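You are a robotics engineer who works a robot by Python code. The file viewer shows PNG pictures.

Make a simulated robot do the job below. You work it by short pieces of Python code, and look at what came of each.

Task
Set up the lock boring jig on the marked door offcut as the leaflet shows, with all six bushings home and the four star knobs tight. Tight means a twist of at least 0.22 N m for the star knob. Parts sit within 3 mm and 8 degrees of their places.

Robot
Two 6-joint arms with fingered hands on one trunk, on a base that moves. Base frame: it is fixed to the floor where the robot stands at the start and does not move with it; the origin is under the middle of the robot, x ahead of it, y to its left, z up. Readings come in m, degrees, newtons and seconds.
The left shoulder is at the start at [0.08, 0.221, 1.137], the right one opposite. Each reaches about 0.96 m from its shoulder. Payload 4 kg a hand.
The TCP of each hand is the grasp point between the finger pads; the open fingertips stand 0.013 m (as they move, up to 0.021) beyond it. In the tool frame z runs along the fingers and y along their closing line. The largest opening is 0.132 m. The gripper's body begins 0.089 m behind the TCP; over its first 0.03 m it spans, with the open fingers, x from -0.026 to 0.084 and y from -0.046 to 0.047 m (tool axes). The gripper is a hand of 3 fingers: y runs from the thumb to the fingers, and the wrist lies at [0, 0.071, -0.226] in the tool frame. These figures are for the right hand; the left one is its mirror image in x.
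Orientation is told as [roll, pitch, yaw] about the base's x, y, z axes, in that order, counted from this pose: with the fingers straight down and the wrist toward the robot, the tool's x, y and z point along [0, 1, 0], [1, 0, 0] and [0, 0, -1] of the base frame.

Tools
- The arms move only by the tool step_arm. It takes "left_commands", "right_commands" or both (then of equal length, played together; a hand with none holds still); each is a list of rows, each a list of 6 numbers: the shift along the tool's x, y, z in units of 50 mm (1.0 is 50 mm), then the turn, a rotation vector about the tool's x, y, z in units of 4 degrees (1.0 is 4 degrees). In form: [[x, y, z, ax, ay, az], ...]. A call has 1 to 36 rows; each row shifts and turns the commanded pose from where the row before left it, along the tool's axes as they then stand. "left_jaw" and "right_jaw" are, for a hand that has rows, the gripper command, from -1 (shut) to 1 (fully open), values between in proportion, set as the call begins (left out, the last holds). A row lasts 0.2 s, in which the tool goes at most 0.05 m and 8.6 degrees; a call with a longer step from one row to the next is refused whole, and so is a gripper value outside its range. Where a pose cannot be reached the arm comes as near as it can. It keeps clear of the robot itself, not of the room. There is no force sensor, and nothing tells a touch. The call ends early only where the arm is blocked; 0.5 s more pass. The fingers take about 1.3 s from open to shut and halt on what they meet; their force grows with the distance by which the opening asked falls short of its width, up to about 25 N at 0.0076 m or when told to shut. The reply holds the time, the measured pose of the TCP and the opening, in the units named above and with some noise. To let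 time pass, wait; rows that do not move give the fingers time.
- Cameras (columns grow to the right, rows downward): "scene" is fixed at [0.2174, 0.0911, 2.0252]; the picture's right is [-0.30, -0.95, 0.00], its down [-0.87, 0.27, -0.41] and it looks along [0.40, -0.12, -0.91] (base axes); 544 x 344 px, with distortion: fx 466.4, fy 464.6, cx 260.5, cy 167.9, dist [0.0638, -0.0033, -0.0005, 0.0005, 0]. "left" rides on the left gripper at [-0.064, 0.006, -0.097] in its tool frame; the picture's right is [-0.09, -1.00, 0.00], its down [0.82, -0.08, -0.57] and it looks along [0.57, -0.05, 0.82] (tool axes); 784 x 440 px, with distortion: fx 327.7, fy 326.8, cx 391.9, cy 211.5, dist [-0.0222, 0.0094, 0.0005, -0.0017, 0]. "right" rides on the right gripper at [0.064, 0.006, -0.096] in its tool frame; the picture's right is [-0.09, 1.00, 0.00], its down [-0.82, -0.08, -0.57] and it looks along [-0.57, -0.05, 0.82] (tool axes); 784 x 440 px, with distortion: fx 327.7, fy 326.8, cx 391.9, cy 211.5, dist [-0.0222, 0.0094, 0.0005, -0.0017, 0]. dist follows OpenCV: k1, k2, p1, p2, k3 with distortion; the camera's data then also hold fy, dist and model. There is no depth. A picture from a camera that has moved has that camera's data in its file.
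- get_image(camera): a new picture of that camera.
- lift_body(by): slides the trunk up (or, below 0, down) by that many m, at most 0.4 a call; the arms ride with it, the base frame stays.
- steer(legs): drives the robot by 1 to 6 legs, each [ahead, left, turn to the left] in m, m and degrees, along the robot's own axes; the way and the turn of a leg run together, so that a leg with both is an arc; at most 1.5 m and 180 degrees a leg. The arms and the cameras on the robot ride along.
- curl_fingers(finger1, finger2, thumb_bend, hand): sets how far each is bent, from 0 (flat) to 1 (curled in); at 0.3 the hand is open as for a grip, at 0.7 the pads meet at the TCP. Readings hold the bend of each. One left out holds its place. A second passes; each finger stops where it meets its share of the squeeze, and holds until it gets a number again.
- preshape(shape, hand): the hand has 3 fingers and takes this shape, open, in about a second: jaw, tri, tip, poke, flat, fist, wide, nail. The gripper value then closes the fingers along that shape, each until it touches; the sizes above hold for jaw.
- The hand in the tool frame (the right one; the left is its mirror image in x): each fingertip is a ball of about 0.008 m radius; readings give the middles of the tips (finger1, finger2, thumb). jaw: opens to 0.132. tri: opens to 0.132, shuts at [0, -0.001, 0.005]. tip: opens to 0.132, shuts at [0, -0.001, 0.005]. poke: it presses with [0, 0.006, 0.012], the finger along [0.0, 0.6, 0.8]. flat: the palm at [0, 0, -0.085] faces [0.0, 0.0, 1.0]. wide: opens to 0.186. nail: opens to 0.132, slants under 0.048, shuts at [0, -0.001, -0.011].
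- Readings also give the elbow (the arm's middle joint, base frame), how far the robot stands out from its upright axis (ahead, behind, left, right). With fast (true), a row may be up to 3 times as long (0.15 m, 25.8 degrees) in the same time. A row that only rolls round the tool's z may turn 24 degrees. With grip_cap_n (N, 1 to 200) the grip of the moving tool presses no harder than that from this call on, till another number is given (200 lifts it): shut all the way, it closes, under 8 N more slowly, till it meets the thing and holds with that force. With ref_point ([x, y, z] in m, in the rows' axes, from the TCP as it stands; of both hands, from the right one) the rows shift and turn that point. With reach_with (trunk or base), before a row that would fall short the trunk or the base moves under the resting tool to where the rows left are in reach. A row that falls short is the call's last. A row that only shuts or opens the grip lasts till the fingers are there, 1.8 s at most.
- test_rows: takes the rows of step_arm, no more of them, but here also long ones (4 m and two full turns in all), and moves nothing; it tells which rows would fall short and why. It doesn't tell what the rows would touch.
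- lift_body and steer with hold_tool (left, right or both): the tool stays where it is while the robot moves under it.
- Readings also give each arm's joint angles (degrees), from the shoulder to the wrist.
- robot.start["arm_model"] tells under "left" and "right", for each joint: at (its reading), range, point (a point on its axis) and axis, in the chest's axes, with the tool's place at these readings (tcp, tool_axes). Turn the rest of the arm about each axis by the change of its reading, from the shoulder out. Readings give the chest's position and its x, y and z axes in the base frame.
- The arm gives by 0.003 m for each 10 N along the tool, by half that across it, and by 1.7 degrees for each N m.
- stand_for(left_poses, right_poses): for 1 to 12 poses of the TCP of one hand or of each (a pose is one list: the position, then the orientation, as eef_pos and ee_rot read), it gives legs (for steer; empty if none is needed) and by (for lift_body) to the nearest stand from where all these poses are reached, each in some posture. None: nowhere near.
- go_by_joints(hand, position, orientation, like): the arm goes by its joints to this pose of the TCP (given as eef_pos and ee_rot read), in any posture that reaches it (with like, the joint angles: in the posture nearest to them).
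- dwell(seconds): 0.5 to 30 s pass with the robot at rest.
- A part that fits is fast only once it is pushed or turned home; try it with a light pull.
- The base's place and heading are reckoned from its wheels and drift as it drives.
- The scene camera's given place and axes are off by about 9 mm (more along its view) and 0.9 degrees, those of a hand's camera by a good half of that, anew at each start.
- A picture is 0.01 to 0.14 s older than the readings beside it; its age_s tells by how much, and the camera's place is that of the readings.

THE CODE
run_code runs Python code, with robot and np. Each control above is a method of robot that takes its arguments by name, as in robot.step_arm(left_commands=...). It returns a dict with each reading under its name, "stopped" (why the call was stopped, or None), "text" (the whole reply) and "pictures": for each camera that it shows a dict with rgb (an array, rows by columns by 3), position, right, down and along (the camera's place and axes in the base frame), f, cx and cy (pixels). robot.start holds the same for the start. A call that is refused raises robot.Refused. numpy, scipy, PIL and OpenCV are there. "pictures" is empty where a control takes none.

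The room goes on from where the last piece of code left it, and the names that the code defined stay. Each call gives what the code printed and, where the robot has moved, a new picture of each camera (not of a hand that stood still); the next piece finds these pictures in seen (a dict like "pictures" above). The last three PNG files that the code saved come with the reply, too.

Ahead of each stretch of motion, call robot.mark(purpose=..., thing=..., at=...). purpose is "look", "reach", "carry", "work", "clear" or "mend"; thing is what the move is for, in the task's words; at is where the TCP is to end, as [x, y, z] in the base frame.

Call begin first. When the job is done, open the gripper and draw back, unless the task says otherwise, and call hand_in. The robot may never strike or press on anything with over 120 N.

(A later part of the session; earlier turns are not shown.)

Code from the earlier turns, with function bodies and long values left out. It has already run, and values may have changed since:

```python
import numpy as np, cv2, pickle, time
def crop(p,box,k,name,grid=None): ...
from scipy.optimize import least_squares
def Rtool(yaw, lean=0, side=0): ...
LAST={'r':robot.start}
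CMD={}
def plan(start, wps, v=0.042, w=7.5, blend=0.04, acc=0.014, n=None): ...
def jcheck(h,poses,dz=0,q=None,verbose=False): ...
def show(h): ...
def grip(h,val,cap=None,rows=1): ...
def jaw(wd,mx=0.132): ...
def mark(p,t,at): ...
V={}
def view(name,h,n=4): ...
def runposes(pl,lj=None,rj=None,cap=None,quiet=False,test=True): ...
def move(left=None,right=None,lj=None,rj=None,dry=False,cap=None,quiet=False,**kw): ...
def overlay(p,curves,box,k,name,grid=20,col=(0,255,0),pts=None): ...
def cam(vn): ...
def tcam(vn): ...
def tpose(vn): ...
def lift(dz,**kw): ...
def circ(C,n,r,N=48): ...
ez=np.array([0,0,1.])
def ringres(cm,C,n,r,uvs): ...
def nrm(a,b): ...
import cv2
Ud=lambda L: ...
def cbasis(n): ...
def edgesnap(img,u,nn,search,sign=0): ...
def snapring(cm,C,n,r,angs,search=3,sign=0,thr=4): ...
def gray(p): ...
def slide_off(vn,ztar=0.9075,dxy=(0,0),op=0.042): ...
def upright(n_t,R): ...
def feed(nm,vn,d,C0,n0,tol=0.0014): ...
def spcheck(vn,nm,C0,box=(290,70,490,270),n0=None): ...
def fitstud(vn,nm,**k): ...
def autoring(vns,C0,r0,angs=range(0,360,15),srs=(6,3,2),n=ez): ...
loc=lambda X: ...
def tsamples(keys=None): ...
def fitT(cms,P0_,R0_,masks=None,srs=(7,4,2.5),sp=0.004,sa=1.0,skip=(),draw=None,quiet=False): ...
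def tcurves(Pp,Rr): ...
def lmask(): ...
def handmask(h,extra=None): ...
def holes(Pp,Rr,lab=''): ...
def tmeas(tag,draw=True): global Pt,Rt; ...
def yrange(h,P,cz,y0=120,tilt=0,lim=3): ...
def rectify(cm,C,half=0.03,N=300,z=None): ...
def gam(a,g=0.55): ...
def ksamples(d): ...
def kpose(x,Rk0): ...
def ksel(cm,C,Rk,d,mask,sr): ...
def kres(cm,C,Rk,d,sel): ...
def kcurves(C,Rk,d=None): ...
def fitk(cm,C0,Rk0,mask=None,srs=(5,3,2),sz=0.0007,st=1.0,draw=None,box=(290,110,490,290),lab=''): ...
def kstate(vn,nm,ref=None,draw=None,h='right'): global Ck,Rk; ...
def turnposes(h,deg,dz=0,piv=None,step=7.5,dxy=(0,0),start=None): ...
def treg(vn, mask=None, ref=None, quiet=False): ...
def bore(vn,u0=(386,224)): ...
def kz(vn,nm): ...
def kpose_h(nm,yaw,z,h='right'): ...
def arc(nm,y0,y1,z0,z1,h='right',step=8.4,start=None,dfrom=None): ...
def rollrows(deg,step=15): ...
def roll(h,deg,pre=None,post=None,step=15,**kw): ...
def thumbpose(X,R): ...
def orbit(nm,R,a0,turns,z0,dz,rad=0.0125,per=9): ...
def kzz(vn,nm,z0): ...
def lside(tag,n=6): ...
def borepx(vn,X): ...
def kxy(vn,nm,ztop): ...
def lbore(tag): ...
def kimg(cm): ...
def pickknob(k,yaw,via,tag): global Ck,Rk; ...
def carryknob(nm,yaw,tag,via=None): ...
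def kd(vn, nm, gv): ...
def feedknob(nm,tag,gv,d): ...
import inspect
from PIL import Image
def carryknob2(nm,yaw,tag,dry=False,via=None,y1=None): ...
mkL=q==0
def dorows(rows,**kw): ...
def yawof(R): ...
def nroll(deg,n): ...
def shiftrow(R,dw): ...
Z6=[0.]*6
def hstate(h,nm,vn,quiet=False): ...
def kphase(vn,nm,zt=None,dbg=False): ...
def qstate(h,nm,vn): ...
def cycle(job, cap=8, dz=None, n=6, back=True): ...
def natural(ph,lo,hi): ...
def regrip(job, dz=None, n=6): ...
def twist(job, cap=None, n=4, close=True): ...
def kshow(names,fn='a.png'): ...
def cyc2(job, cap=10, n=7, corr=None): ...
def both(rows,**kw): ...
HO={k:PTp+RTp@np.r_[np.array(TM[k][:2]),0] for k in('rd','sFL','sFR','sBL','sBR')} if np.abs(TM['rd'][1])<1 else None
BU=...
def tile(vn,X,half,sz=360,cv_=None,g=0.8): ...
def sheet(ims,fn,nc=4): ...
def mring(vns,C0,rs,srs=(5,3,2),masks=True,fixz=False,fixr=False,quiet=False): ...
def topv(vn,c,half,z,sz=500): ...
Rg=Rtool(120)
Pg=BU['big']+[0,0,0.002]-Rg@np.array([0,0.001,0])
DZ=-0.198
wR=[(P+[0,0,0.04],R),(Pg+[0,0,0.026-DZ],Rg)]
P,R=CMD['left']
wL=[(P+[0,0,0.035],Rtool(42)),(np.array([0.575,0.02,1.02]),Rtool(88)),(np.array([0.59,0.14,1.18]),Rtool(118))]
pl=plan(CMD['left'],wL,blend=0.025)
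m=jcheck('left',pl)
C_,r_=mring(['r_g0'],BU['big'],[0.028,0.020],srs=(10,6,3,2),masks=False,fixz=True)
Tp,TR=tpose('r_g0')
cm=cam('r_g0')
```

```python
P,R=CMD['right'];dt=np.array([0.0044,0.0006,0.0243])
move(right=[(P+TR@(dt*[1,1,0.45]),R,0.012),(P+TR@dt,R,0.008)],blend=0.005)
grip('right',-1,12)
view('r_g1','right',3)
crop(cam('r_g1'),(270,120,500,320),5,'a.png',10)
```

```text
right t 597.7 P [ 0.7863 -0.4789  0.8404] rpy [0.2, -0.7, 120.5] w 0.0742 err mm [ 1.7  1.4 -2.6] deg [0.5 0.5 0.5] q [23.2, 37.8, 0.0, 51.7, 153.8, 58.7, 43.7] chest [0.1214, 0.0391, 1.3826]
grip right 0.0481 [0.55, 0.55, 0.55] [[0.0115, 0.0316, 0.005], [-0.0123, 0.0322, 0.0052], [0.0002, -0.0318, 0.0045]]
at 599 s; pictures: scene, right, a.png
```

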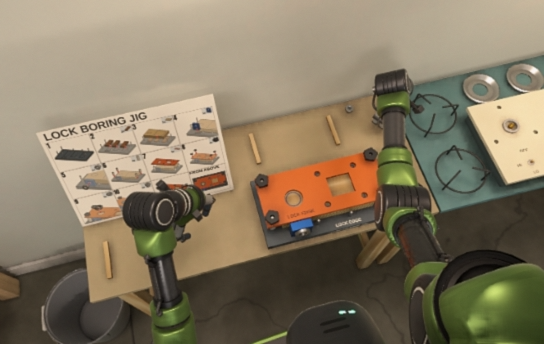

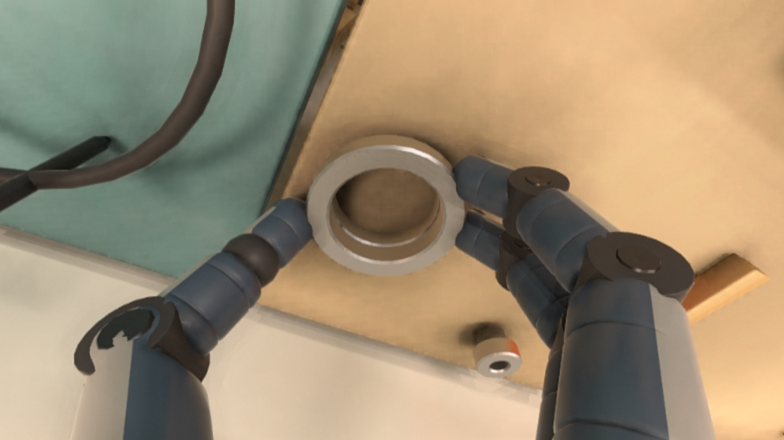

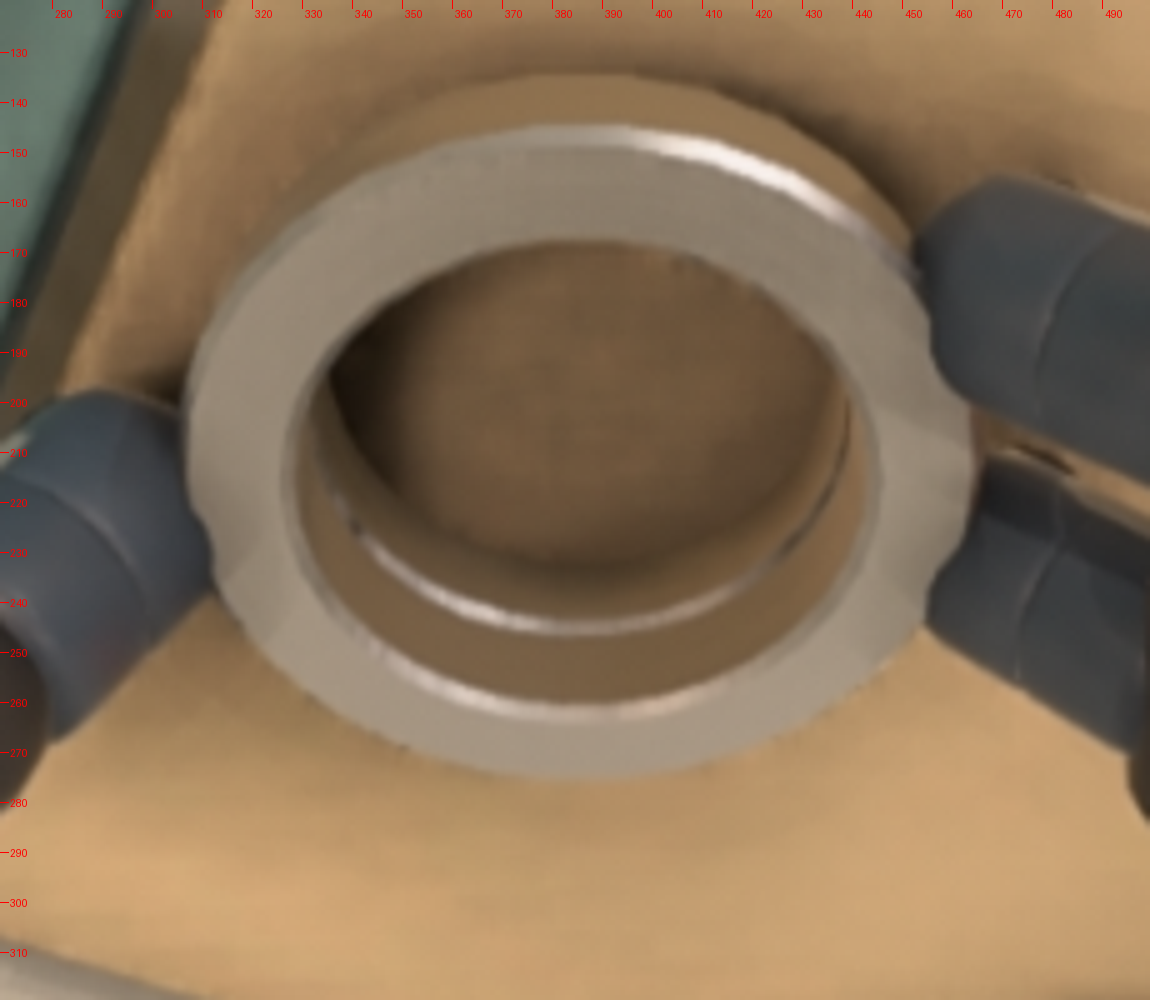

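```python
def robs(cm,C,n,rings,sr):
    return [snapring(cm,C+z*n,n,r_,angs,sr,sign=sg,thr=th) for z,r_,angs,sg,th in rings]
def rfit(vn,C0,n0,rings,srs=(5,3,2),sz=0.001,st=1.0,freer=False,draw=None,box=(270,120,500,320),k=5,tool=True):
    cm=tcam(vn) if tool else cam(vn);a0=np.array(n0[:2])/n0[2];sgn=np.sign(n0[2]);x=np.r_[C0,a0];rs=np.array([g[1] for g in rings])
    for sr in srs:
        O=robs(cm,x[:3],sgn*nrm(*x[3:5]),[(g[0],r_)+tuple(g[2:]) for g,r_ in zip(rings,rs)],sr)
        def res(y):
            n=sgn*nrm(*y[3:5]);rr=y[5:] if freer else rs
            return np.concatenate([ringres(cm,y[:3]+g[0]*n,n,r_,u) for g,r_,u in zip(rings,rr,O) if len(u)]+[[(y[2]-C0[2])/sz*0.4],(y[3:5]-a0)/np.radians(st)*0.4])
        s=least_squares(res,np.r_[x,rs] if freer else x,x_scale=1e-3,loss='soft_l1',f_scale=0.3);x=s.x[:5]
        if freer: rs=s.x[5:]
    n=sgn*nrm(*x[3:]);print(vn,'top',(x[:3]*1000).round(1),'tilt',np.degrees(x[3:]).round(1),'n',[len(u) for u in O],'mad',np.median(np.abs(s.fun)).round(2),('r',(rs*1000).round(2)) if freer else '')
    if draw: overlay(cm,[circ(x[:3]+g[0]*n,n,r_) for g,r_ in zip(rings,rs)],box,k,draw,10)
    return x[:3],n,[(g[0],r_)+tuple(g[2:]) for g,r_ in zip(rings,rs)]
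Tp,TR=tpose('r_g1');n0=TR.T@-ez;z0=(TR.T@(BU['big']*[1,1,0]+[0,0,0.8394]-Tp))
print(z0,n0)
RB=[(0,0.0201,list(range(-70,71,8)),0,4),(0,0.0201,list(range(130,231,8)),0,4),(0,0.0278,list(range(125,236,8)),0,4),(0,0.0278,list(range(-45,46,8)),0,4),(0.0085,0.0278,list(range(-40,50,8)),0,3)]
Cg,ng,RB=rfit('r_g1',np.array([0,0.001,z0[2]]),n0,RB,sz=0.0001,st=0.1,freer=False,draw='a.png')
Cg,ng,RB2=rfit('r_g1',Cg,n0,RB,sz=0.001,st=1,freer=False)
```

```text
[-0.0018 -0.0001  0.0004] [-0.0033 -0.0111  0.9999]
r_g1 top [-0.   2.6  0.6] tilt [-0.2 -0.7] n [18, 13, 14, 12, 12] mad 0.31 
r_g1 top [-0.3  2.6  1.1] tilt [-0.7 -1.1] n [18, 13, 14, 12, 12] mad 0.31
at 599 s; pictures: a.png
```

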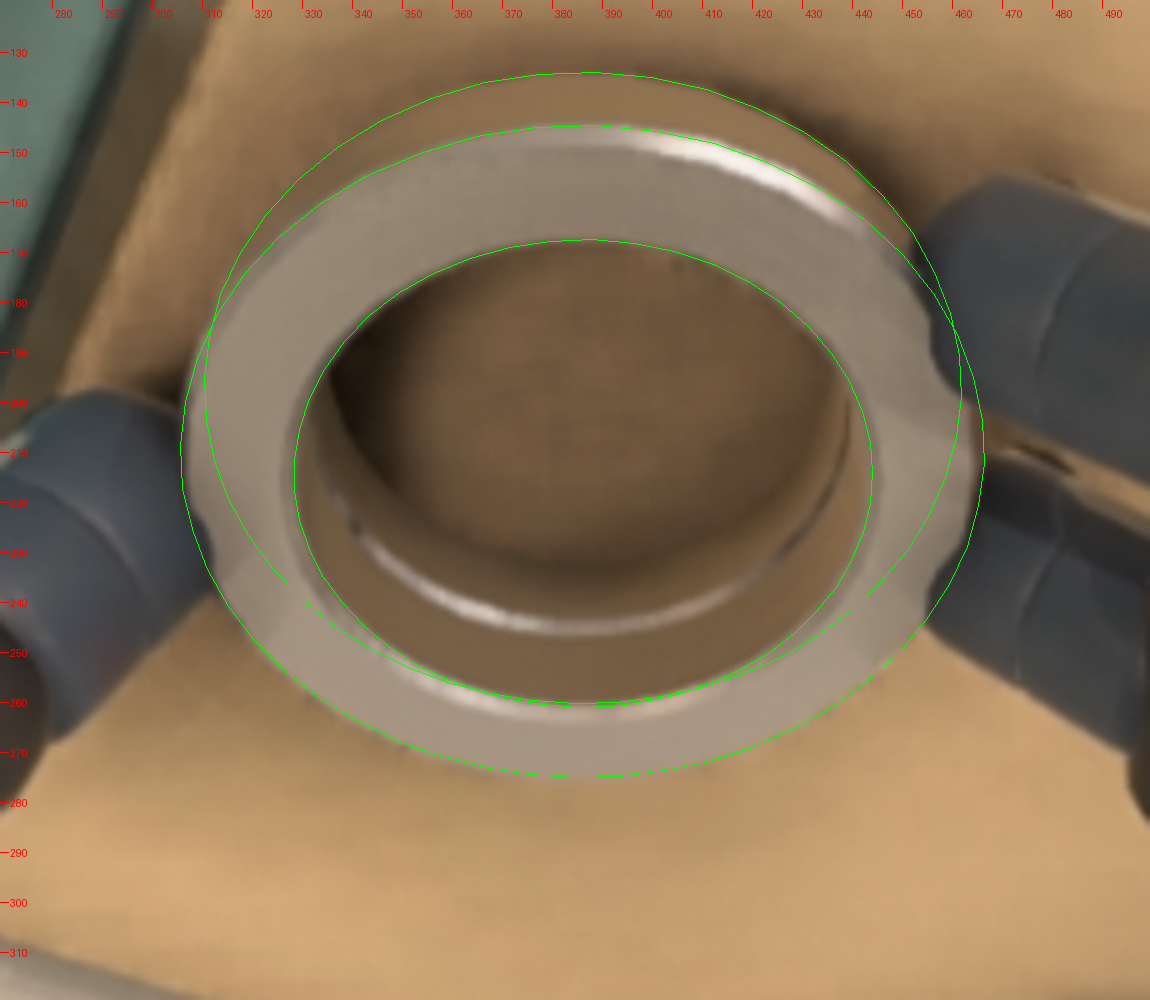

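```python
P,R=CMD['right'];Rq=Rtool(155);nose=Cg+0.0172*np.array([-0.005,-0.012,1]);Pq=HO['rd']+[0,0,0.0055]-Rq@nose-[0,0.0005,0]
u_=(P-Pq)*[1,1,0];u_/=np.linalg.norm(u_)
wp=[(P+[0,0,0.02],R,0.02),(P+[-0.005,0.01,0.115],R),(Pq+0.03*u_+[0,0,0.03],Rtool(150)),(Pq+[0,0,0.01],Rq,0.02),(Pq,Rq,0.008)]
pl=plan(CMD['right'],wp,blend=0.025);m=jcheck('right',pl);print(m,len(pl));assert m[0]>1
mark('carry','big bushing',Pq);move(right=wp,blend=0.025)
view('r_g2','right',3);view('l_g2','left',3)
Cg2,ng2,_=rfit('r_g2',Cg,ng,RB,sz=0.0005,st=1.5,draw='a.png')
```

```text
(np.float64(6.1), np.float64(9.2), array([-15.5,   1. ,   0. , 119.8, 155.3,  88.4,  33.8])) 16
right t 603.7 P [ 0.607  -0.1163  0.9259] rpy [-0.2, -0.4, 155.5] w 0.0477 err mm [0.1 1.1 0.6] deg [0.3 0.3 0.5] q [-15.0, 1.0, 0.0, 120.2, 156.2, 88.6, 33.1] chest [0.1205, 0.0394, 1.3823]
r_g2 top [-0.8  2.4  0.8] tilt [-0.3 -1.4] n [18, 13, 14, 12, 12] mad 0.28
at 604 s; pictures: scene, right, a.png
```

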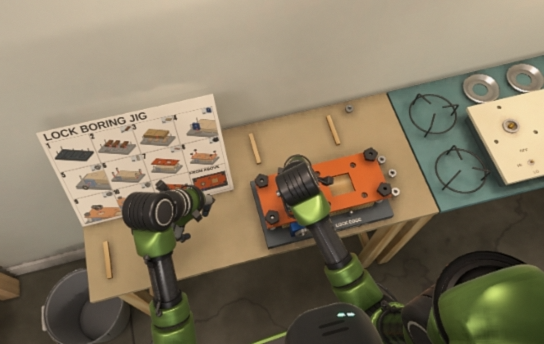

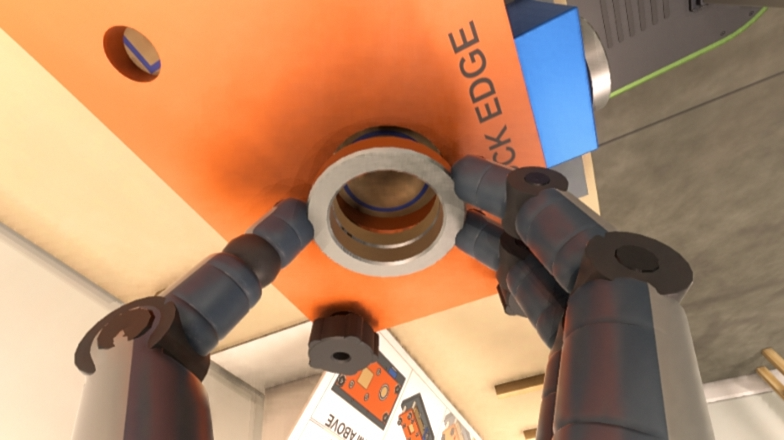

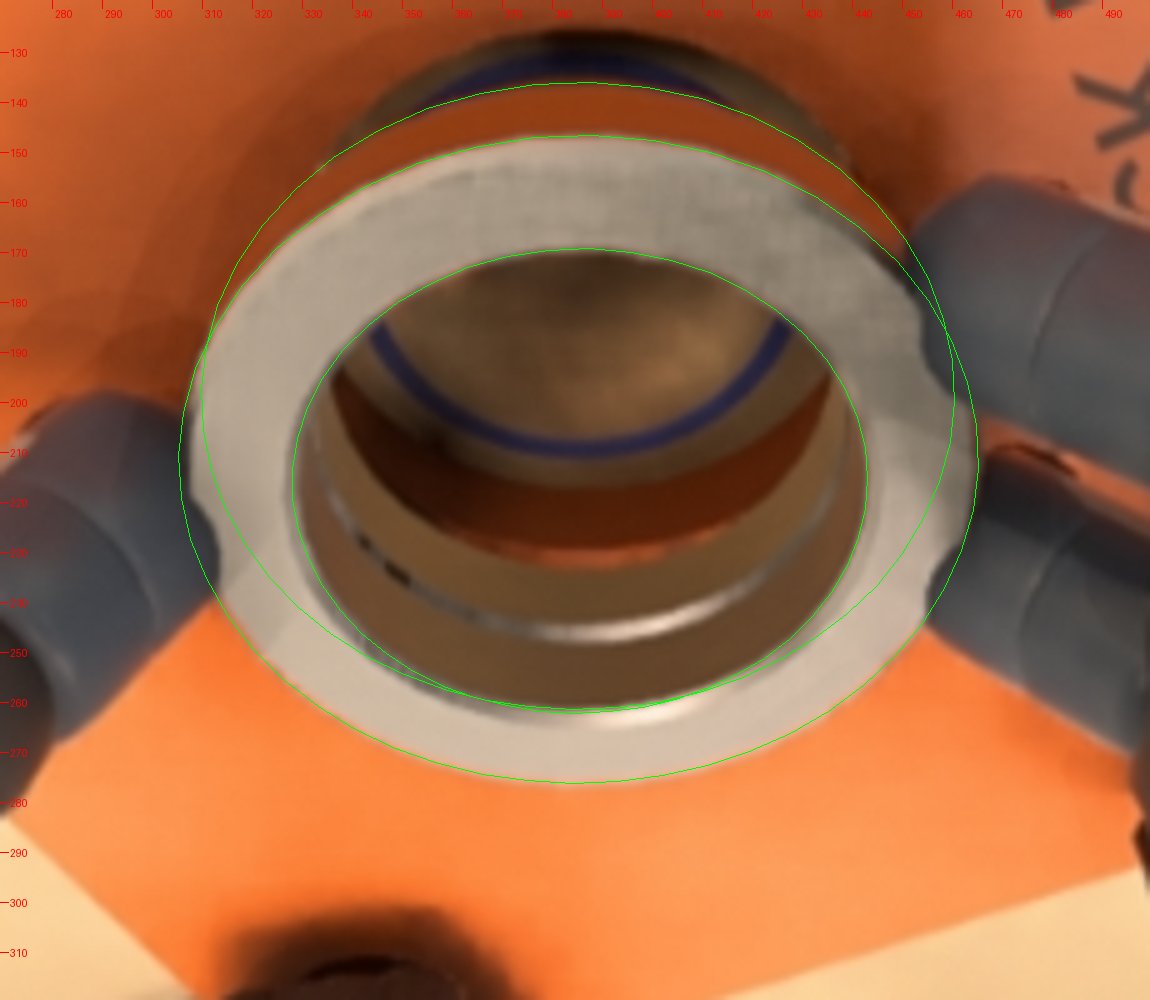

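```python
def polymask(polys):
    q=np.zeros((440,784),np.uint8)
    for p in polys: cv2.fillPoly(q,[np.array(p,np.int32)],1)
    return q==0
mkG=polymask([[(60,440),(65,340),(140,285),(215,230),(270,190),(300,180),(330,150),(385,132),(440,148),(470,148),(575,160),(580,205),(640,225),(700,260),(720,440),(520,440),(520,330),(490,290),(450,265),(385,282),(320,260),(280,290),(220,380),(220,440)],[(300,300),(385,300),(385,380),(300,380)]])
treg('r_g2',mask=mkG)
def bd(vn,hole,C,n,Ln=0.0172):
    Tp,TR=tpose(vn);ns=Tp+TR@(C+Ln*n);d=HO[hole]-ns;print('   hole-nose',(d*1000).round(1),'tilt',np.degrees((TR@n)[:2]).round(1),'vs cmd',((Tp-V[vn]['cmd'][0])*1000).round(1));return d
d=bd('r_g2','rd',Cg2,ng2)
Tp,TR=tpose('r_g2');cm=cam('r_g2');ns=Tp+TR@(Cg2+0.0172*ng2)
qq=dict(cm);qq['rgb']=gam(cm['rgb'],0.7)
overlay(qq,[circ(HO['rd'],ez,0.02435),circ(HO['rd']-[0,0,0.01],ez,0.02435),circ(ns,TR@ng2,0.020)],(290,110,480,280),6,'a.png',10)
treg('l_g2',mask=mkL);cm=cam('l_g2');Image.fromarray(np.asarray(cm['rgb'])).save('b.png')
```

```text
fitT shift [-0.1  0.4  0. ] [ 0.05 -0.01 -0.1 ] n [45] mad 0.12
   vs cmd [0.9 1.2 0.6] [0.39 0.41 0.32]
   hole-nose [-1.3 -1.  -6.4] tilt [1.  0.1] vs cmd [0.9 1.2 0.6]
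fitT shift [ 0.1  1.9 -1.9] [-0.07  0.06  0.09] n [94] mad 0.28
   vs cmd [0.9 2.4 0.2] [-0.38 -0.09 -0.3 ]
at 604 s; pictures: a.png, b.png
```

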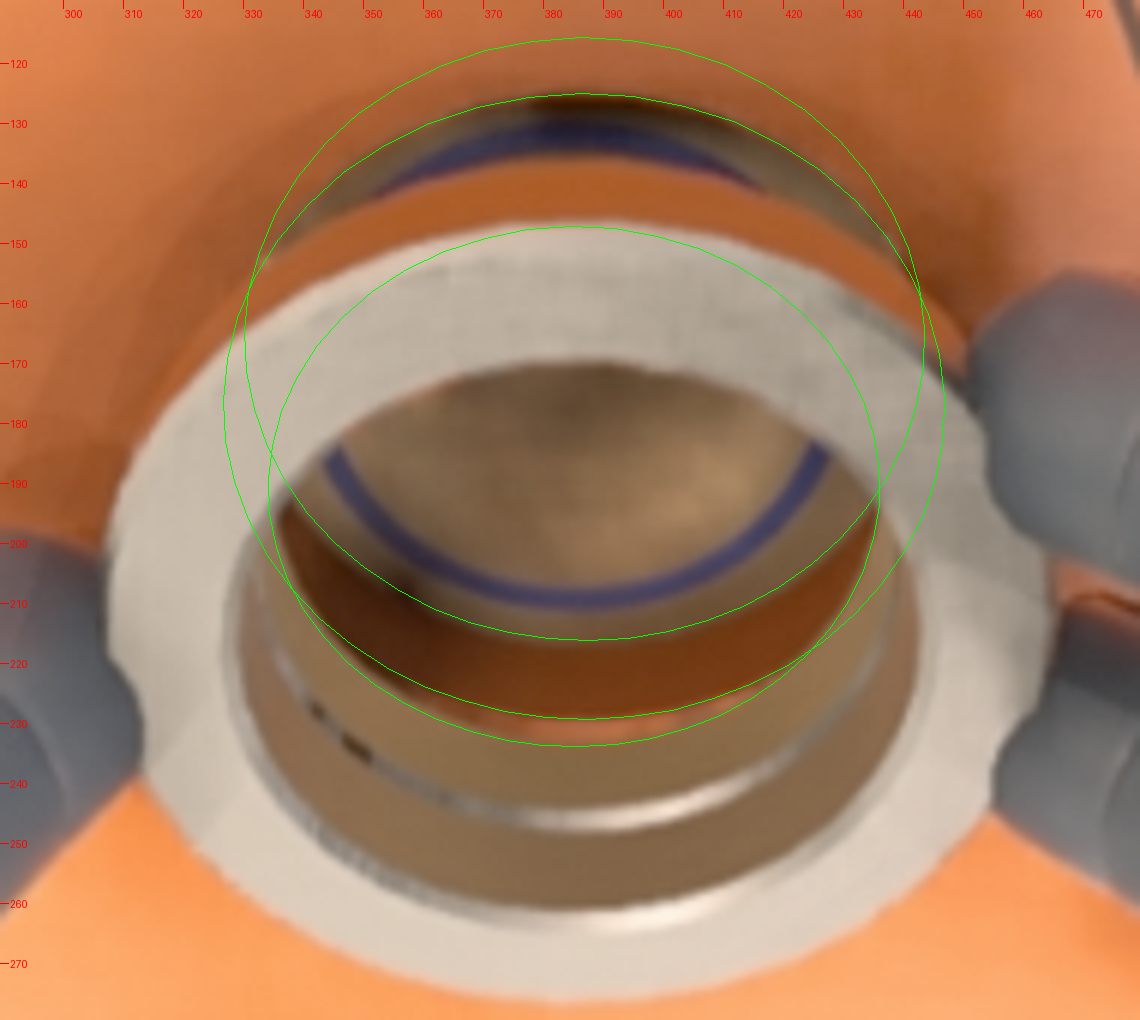

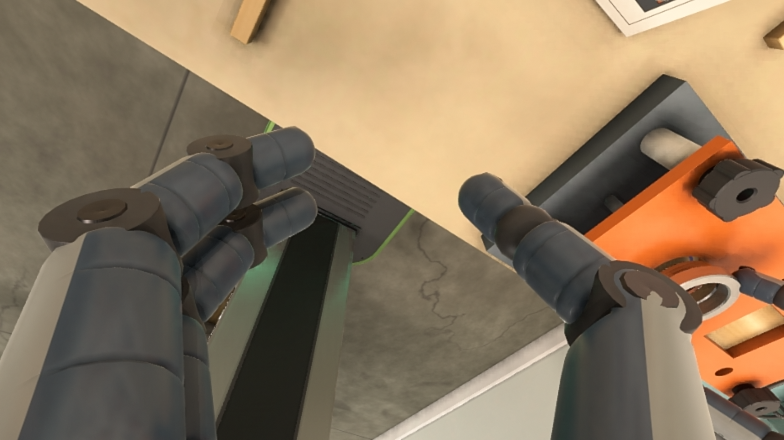

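```python
ng2=nrm(-0.003,-0.014)
d=bd('r_g2','rd',Cg2,ng2)
P,R=CMD['right']
runposes({'right':[(P+d*[.9,.9,0]+[0,0,(d[2]+0.0022)*a],R) for a in(0.35,0.8,1)]},quiet=True)
view('r_g3','right',3);treg('r_g3',mask=mkG,ref='r_g2')
Cg3,ng3,_=rfit('r_g3',Cg2,ng2,RB,sz=0.0002,st=0.1)
d=bd('r_g3','rd',Cg3,ng3)
Tp,TR=tpose('r_g3');cm=cam('r_g3');ns=Tp+TR@(Cg3+0.0172*ng3)
qq=dict(cm);qq['rgb']=gam(cm['rgb'],0.7)
overlay(qq,[circ(HO['rd'],ez,0.02435),circ(HO['rd']-[0,0,0.01],ez,0.02435),circ(ns,TR@ng3,0.020)],(290,110,480,280),6,'a.png',10)
```

```text
hole-nose [-1.2 -1.1 -6.4] tilt [0.4 0.2] vs cmd [0.9 1.2 0.6]
fitT shift [ 0.3 -1.  -0.3] [-0.03  0.13  0.13] n [38] mad 0.15
   vs cmd [1.1 0.3 0.5] [0.52 0.33 0.49]
r_g3 top [-0.7  1.6  0.7] tilt [-0.8 -0.8] n [18, 13, 14, 12, 12] mad 0.4 
   hole-nose [-1.1  0.9 -2.2] tilt [0.7 1. ] vs cmd [1.1 0.3 0.5]
at 605 s; pictures: scene, right, a.png
```

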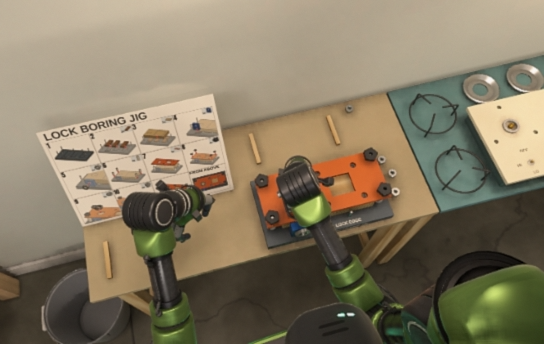

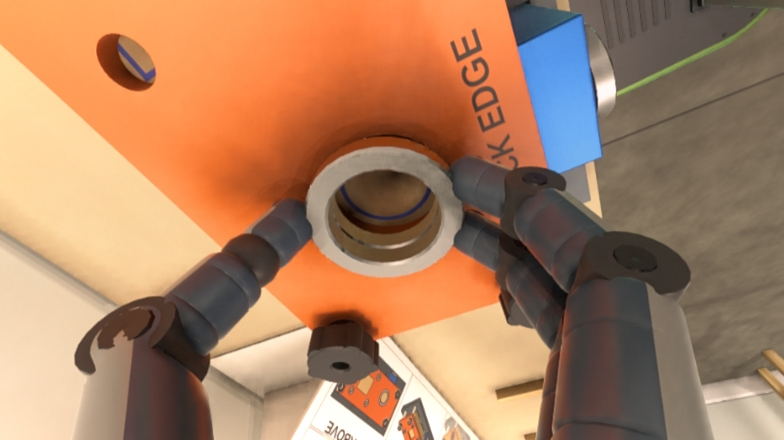

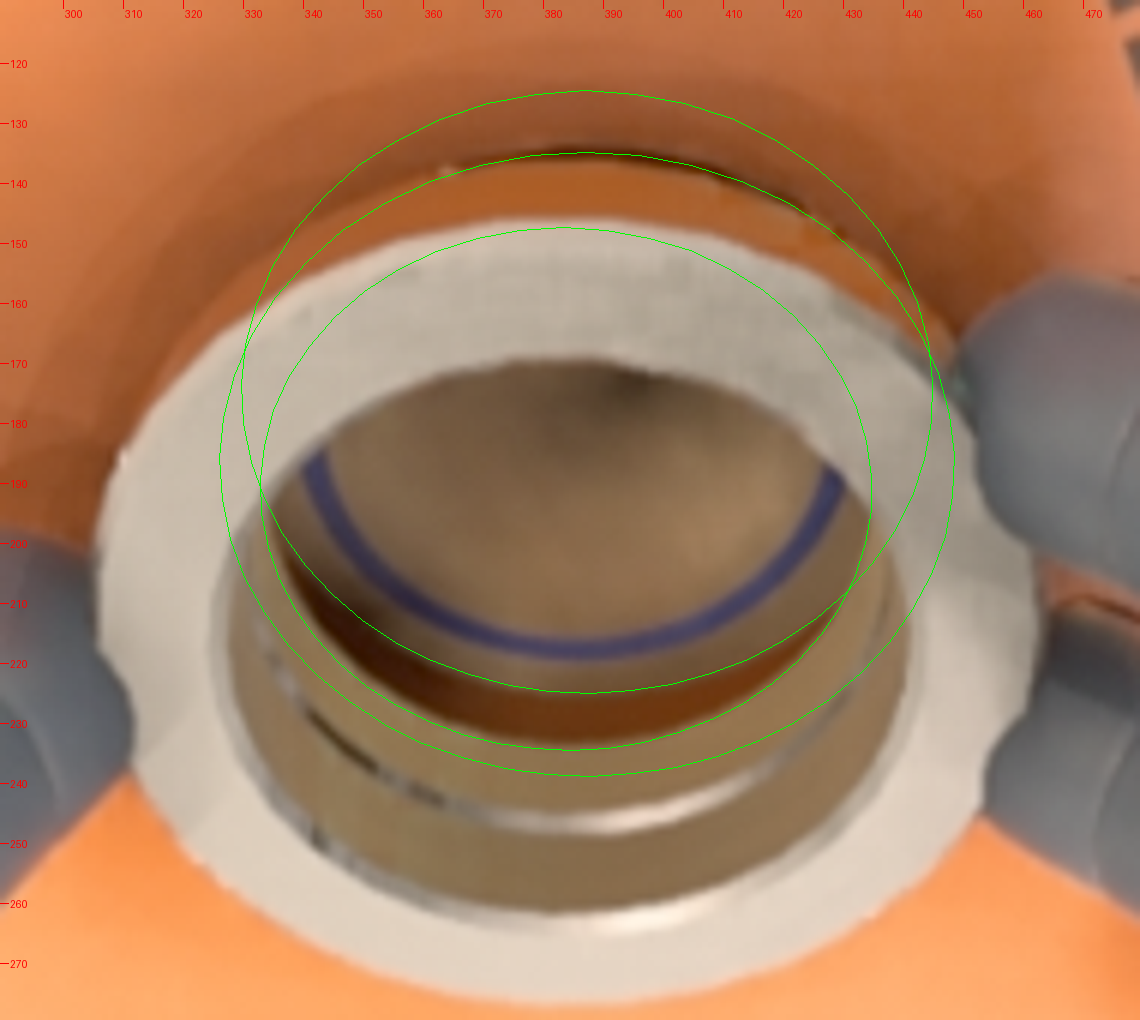

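```python
P,R=CMD['right'];dd=np.array([-0.0009,0.0005,0])
runposes({'right':[(P+dd+[0,0,-z],R) for z in(0.0003,0.001,0.0025,0.0045,0.006)]},quiet=True)
view('r_g4','right',3);treg('r_g4',mask=mkG,ref='r_g3')
Cg4,ng4,_=rfit('r_g4',Cg3,ng2,RB,sz=0.0005,st=1)
d=bd('r_g4','rd',Cg4,ng4);show('right')
```

```text
fitT shift [0.1 1.  0.9] [0.01 0.01 0.03] n [35] mad 0.13
   vs cmd [0.5 1.2 0.7] [0.52 0.3  0.51]
r_g4 top [-1.   1.5  1.3] tilt [-1.2 -0.7] n [18, 13, 14, 12, 12] mad 0.32 
   hole-nose [ 0.2 -0.8  4.2] tilt [0.8 1.3] vs cmd [0.5 1.2 0.7]
right t 606.0 P [ 0.6053 -0.1172  0.9148] rpy [-0.2, -0.4, 155.5] w 0.0475 err mm [ 0.4  0.7 -0.3] deg [0.3 0.3 0.5] q [-15.1, 0.0, 0.0, 119.5, 156.1, 87.1, 33.9] chest [0.1206, 0.0393, 1.3823]
at 606 s; pictures: scene, right
```

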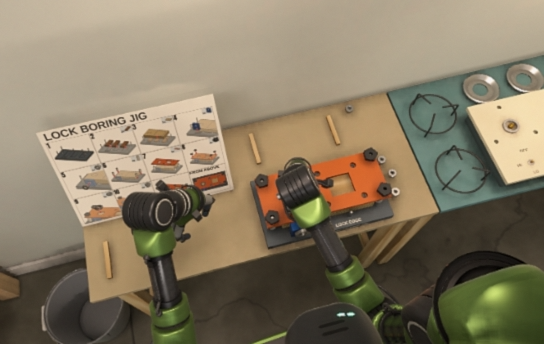

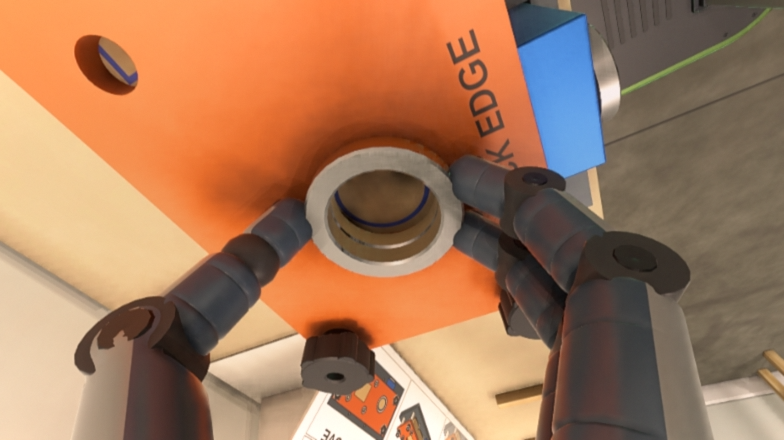

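```python
P,R=CMD['right']
runposes({'right':[(P+[0,-0.0004,-0.0005],R)]*2},rj=jaw(0.06),quiet=True)
view('r_g5','right',3);treg('r_g5',mask=mkG,ref='r_g4')
Tp,TR=tpose('r_g5')
def seat(vn,hole,rings,z0=0.9098,draw=None,box=(270,120,500,320),k=5):
    Tp,TR=tpose(vn);C0=TR.T@(HO[hole]*[1,1,0]+[0,0,z0]-Tp)
    C,n,_=rfit(vn,C0,TR.T@-ez,rings,srs=(6,3,2),sz=0.003,st=2,draw=draw,box=box,k=k);W=Tp+TR@C
    cm=cam(vn);o=cm['position'];dr=W-o;hh=dr[:2]/np.linalg.norm(dr[:2]);t=((HO[hole][:2]-o[:2])@hh)/np.linalg.norm(dr[:2]);Y=o+t*dr
    print('   free fit: off',((W-HO[hole])*1000).round(1),'tilt',np.degrees((TR@n)[:2]).round(1),' on axis: height %.1f side %.1f'%((Y[2]-0.9015)*1000,(Y-HO[hole])[:2]@[-hh[1],hh[0]]*1000));return Y[2]
seat('r_g5','rd',RB,z0=0.912,draw='a.png')
```

```text
fitT shift [0.  0.  0.1] [-0.01  0.02  0.01] n [35] mad 0.12
   vs cmd [0.2 1.4 1. ] [0.57 0.36 0.53]
r_g5 top [-0.9  1.1  4.6] tilt [ 0.1 -0.7] n [18, 13, 14, 12, 12] mad 0.28 
   free fit: off [-0.4  0.   9.4] tilt [0.3 0.2]  on axis: height 9.2 side 0.4
at 607 s; pictures: scene, right, a.png
```

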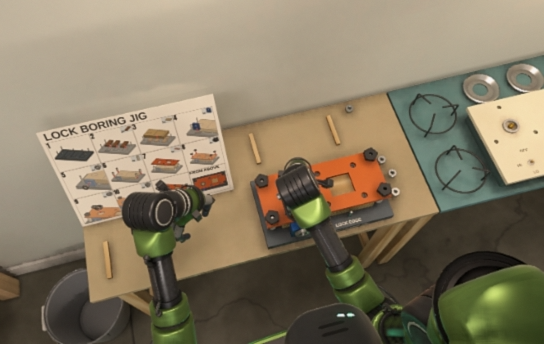

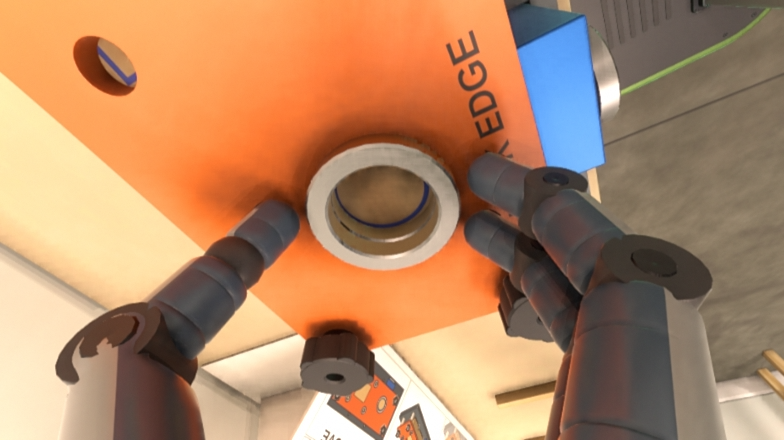

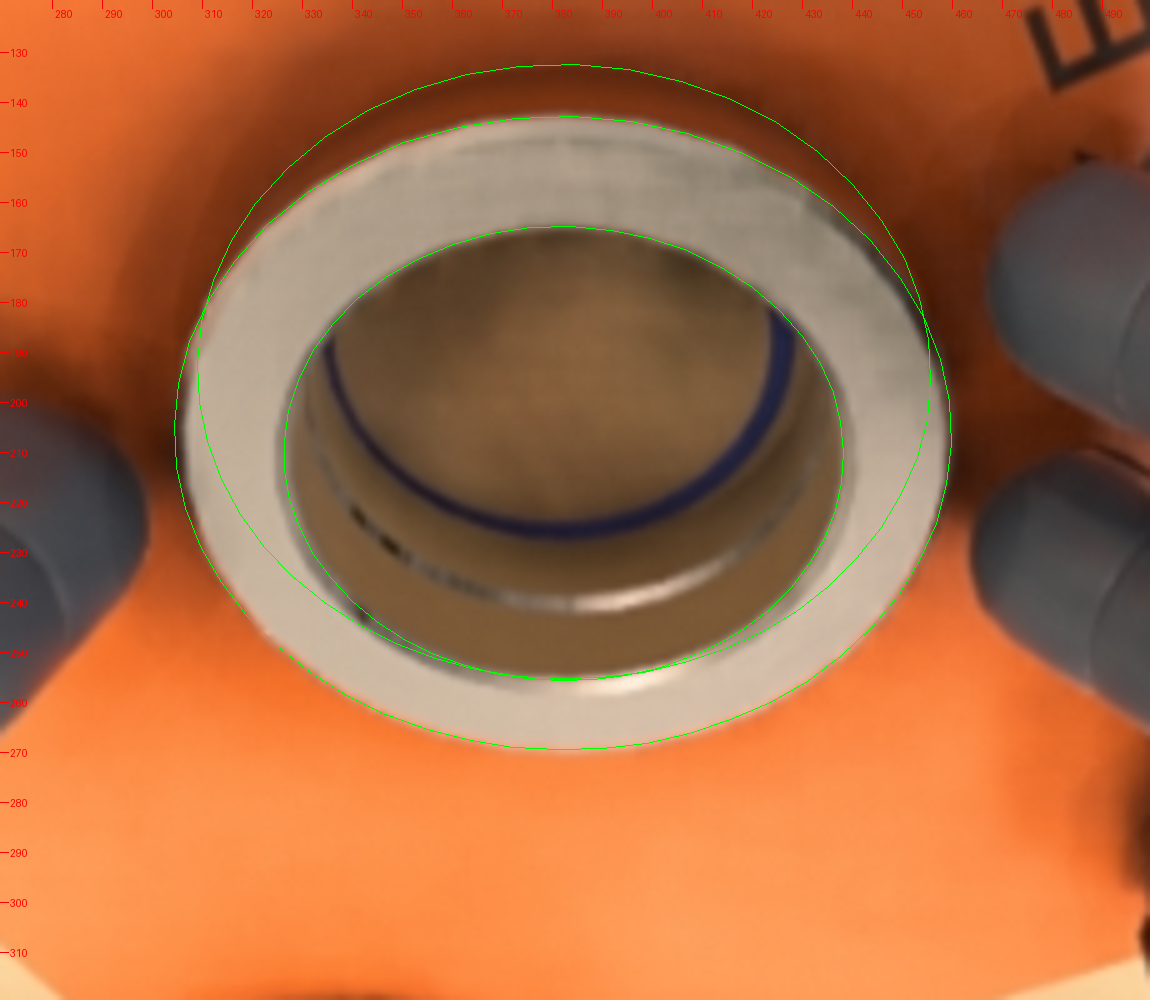

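```python
view('l_g5','left',6);treg('l_g5',mask=mkL,ref='l_g2')
cm=cam('l_g5');X=HO['rd']
sheet([tile('l_g5',X+[0,0,0.005],0.035,sz=600,g=0.6),tile('l_g5',X+[0,0,0.005],0.035,sz=600,g=0.6,cv_=[circ(X,ez,0.028),circ(X+[0,0,0.0093],ez,0.028)])],'a.png',2)
```

```text
fitT shift [-0.7 -0.2 -0. ] [-0.02  0.03 -0.09] n [90] mad 0.24
   vs cmd [0.7 2.5 0.3] [-0.41 -0.2  -0.29]
at 607 s; pictures: a.png
```

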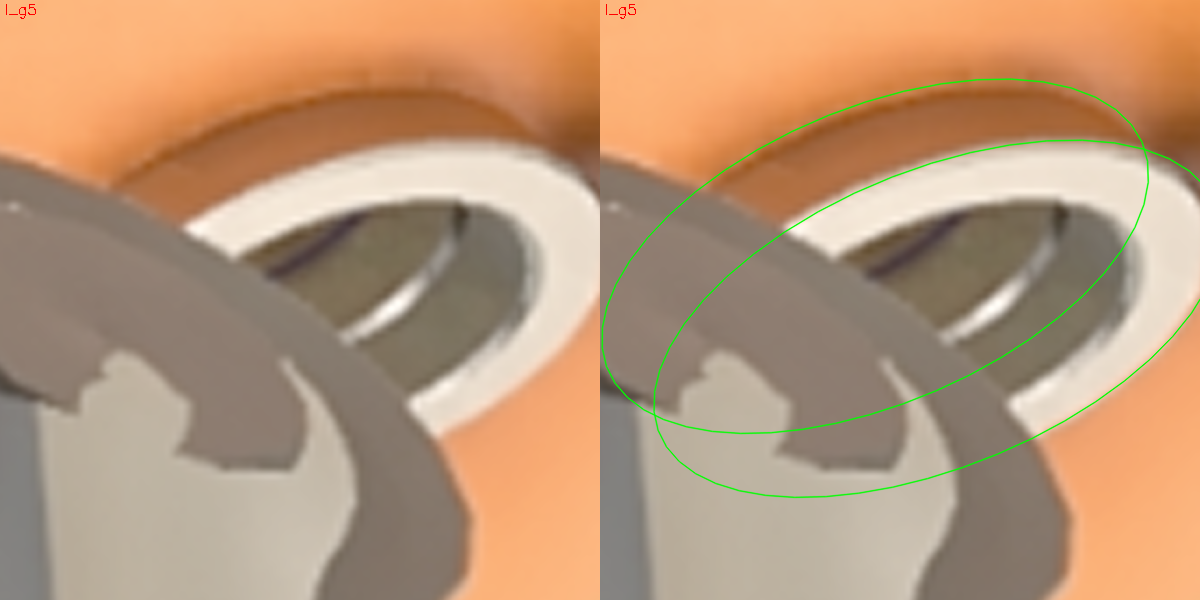

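```python
P,R=CMD['right'];Tp,TR=tpose('r_g5');e=Tp-P
Pc=HO['rd']*[1,1,0]+[0,0,0.9245]-TR@np.array([0,-0.0016,0])-e;print(Pc,P)
mark('work','big bushing',Pc)
move(right=[(Pc+[0,0,0.007],R,0.012)],quiet=True)
runposes({'right':[(Pc+[0,0,z],R) for z in(0.007,0.005,0.002,-0.001,-0.004,-0.007,-0.009)]},rj=jaw(0.029),cap=25)
view('r_g6','right',3);treg('r_g6',mask=mkG,ref='r_g5');r=LAST['r'];print(r['right_fingertips'],r['right_bend'])
view('l_g6','left',6);treg('l_g6',mask=mkL,ref='l_g5',quiet=True)
sheet([tile(v,X+[0,0,0.005],0.035,sz=600,g=0.6,cv_=[circ(X,ez,0.028),circ(X+[0,0,0.0093],ez,0.028)]) for v in('l_g5','l_g6')],'a.png',2)
```

```text
[ 0.6033 -0.1163  0.9235] [ 0.6049 -0.1183  0.9146]
right t 610.3 P [ 0.6038 -0.1147  0.9247] rpy [-0.3, 0.2, 155.5] w 0.0305 err mm [ 0.5  1.6 10.2] deg [ 0.2 -0.3  0.5] q [-15.3, 0.4, 0.0, 120.3, 155.8, 87.9, 33.6] chest [0.1194, 0.0393, 1.3837]
fitT shift [-0.4  0.6 -0.5] [ 0.01 -0.04  0.01] n [44] mad 0.21
   vs cmd [ 1.6  0.4 10.6] [ 0.35 -0.26  0.54]
[[0.0118, 0.0218, 0.005], [-0.012, 0.0221, 0.0052], [0.0003, -0.0231, 0.0039]] [0.61, 0.62, 0.61]
at 610 s; pictures: scene, right, a.png
```

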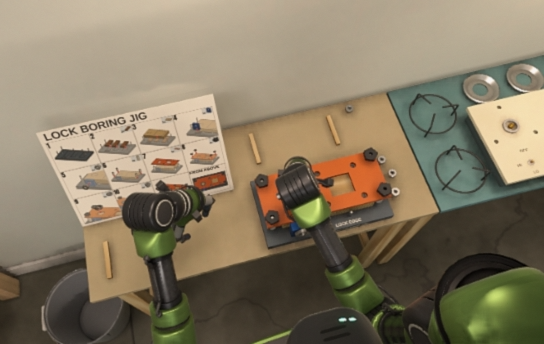

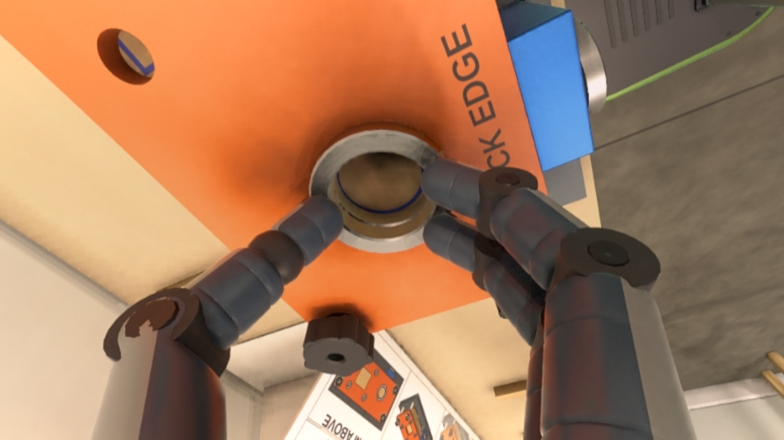

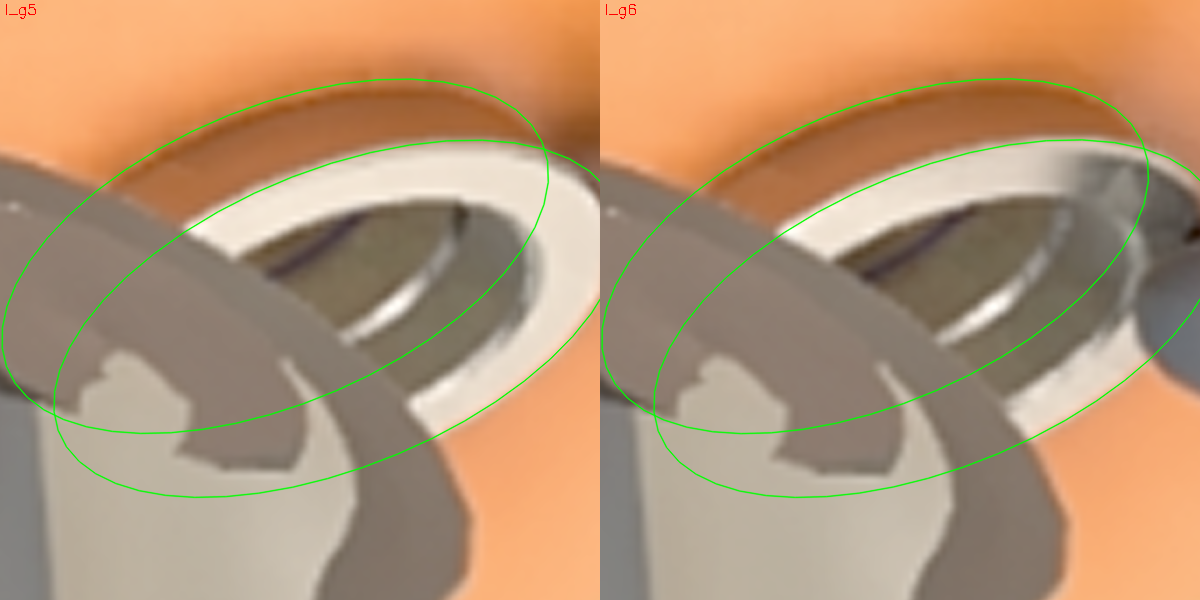

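```python
P,R=CMD['right']
move(right=[(Pc+[0,0,0.004],R,0.012)],quiet=True)
Pgp=HO['rd']*[1,1,0]+[0,0,0.9152]-TR@np.array([0,0.0015,0])-e
runposes({'right':[(Pc+[0,0,0.004],R)]+[(Pgp+[0,0,z],R) for z in(0.011,0.006,0.002,0)]},rj=jaw(0.064),quiet=True)
view('r_g7','right',3);treg('r_g7',mask=mkG,ref='r_g5');seat('r_g7','rd',RB,z0=0.9105)
dorows({'right':[Z6,Z6,shiftrow(R,[0,0,0.0012]),shiftrow(R,[0,0,0.0012])]},right_jaw=-1,grip_cap_n=10)
view('r_g8','right',3);treg('r_g8',mask=mkG,ref='r_g5');seat('r_g8','rd',RB,z0=0.9105,draw='a.png');show('right')
```

```text
fitT shift [ 0.4 -0.1 -0.2] [-0.02 -0.04  0.02] n [36] mad 0.13
   vs cmd [0.6 1.1 1.5] [0.51 0.3  0.49]
r_g7 top [-0.1  2.3  4.9] tilt [-0.2 -0.6] n [18, 13, 14, 12, 12] mad 0.24 
   free fit: off [-0.3  0.1  9.3] tilt [0.4 0.4]  on axis: height 9.3 side 0.3
fitT shift [-0.2 -0.5 -0.7] [0.01 0.05 0.04] n [36] mad 0.17
   vs cmd [0.2 0.6 2.9] [0.44 0.03 0.54]
r_g8 top [-1.1  1.1  8.8] tilt [-0.2 -0. ] n [18, 13, 13, 12, 12] mad 0.3 
   free fit: off [ 0.8 -0.   9.2] tilt [0.1 0.6]  on axis: height 9.8 side -0.7
right t 615.3 P [ 0.606  -0.1165  0.9189] rpy [-0.1, -0.2, 155.5] w 0.0389 err mm [-0.1  1.1  2.3] deg [0.2 0.1 0.5] q [-15.0, 0.3, 0.0, 119.6, 156.1, 87.3, 33.7] chest [0.1198, 0.0402, 1.3818]
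at 615 s; pictures: scene, right, a.png
```

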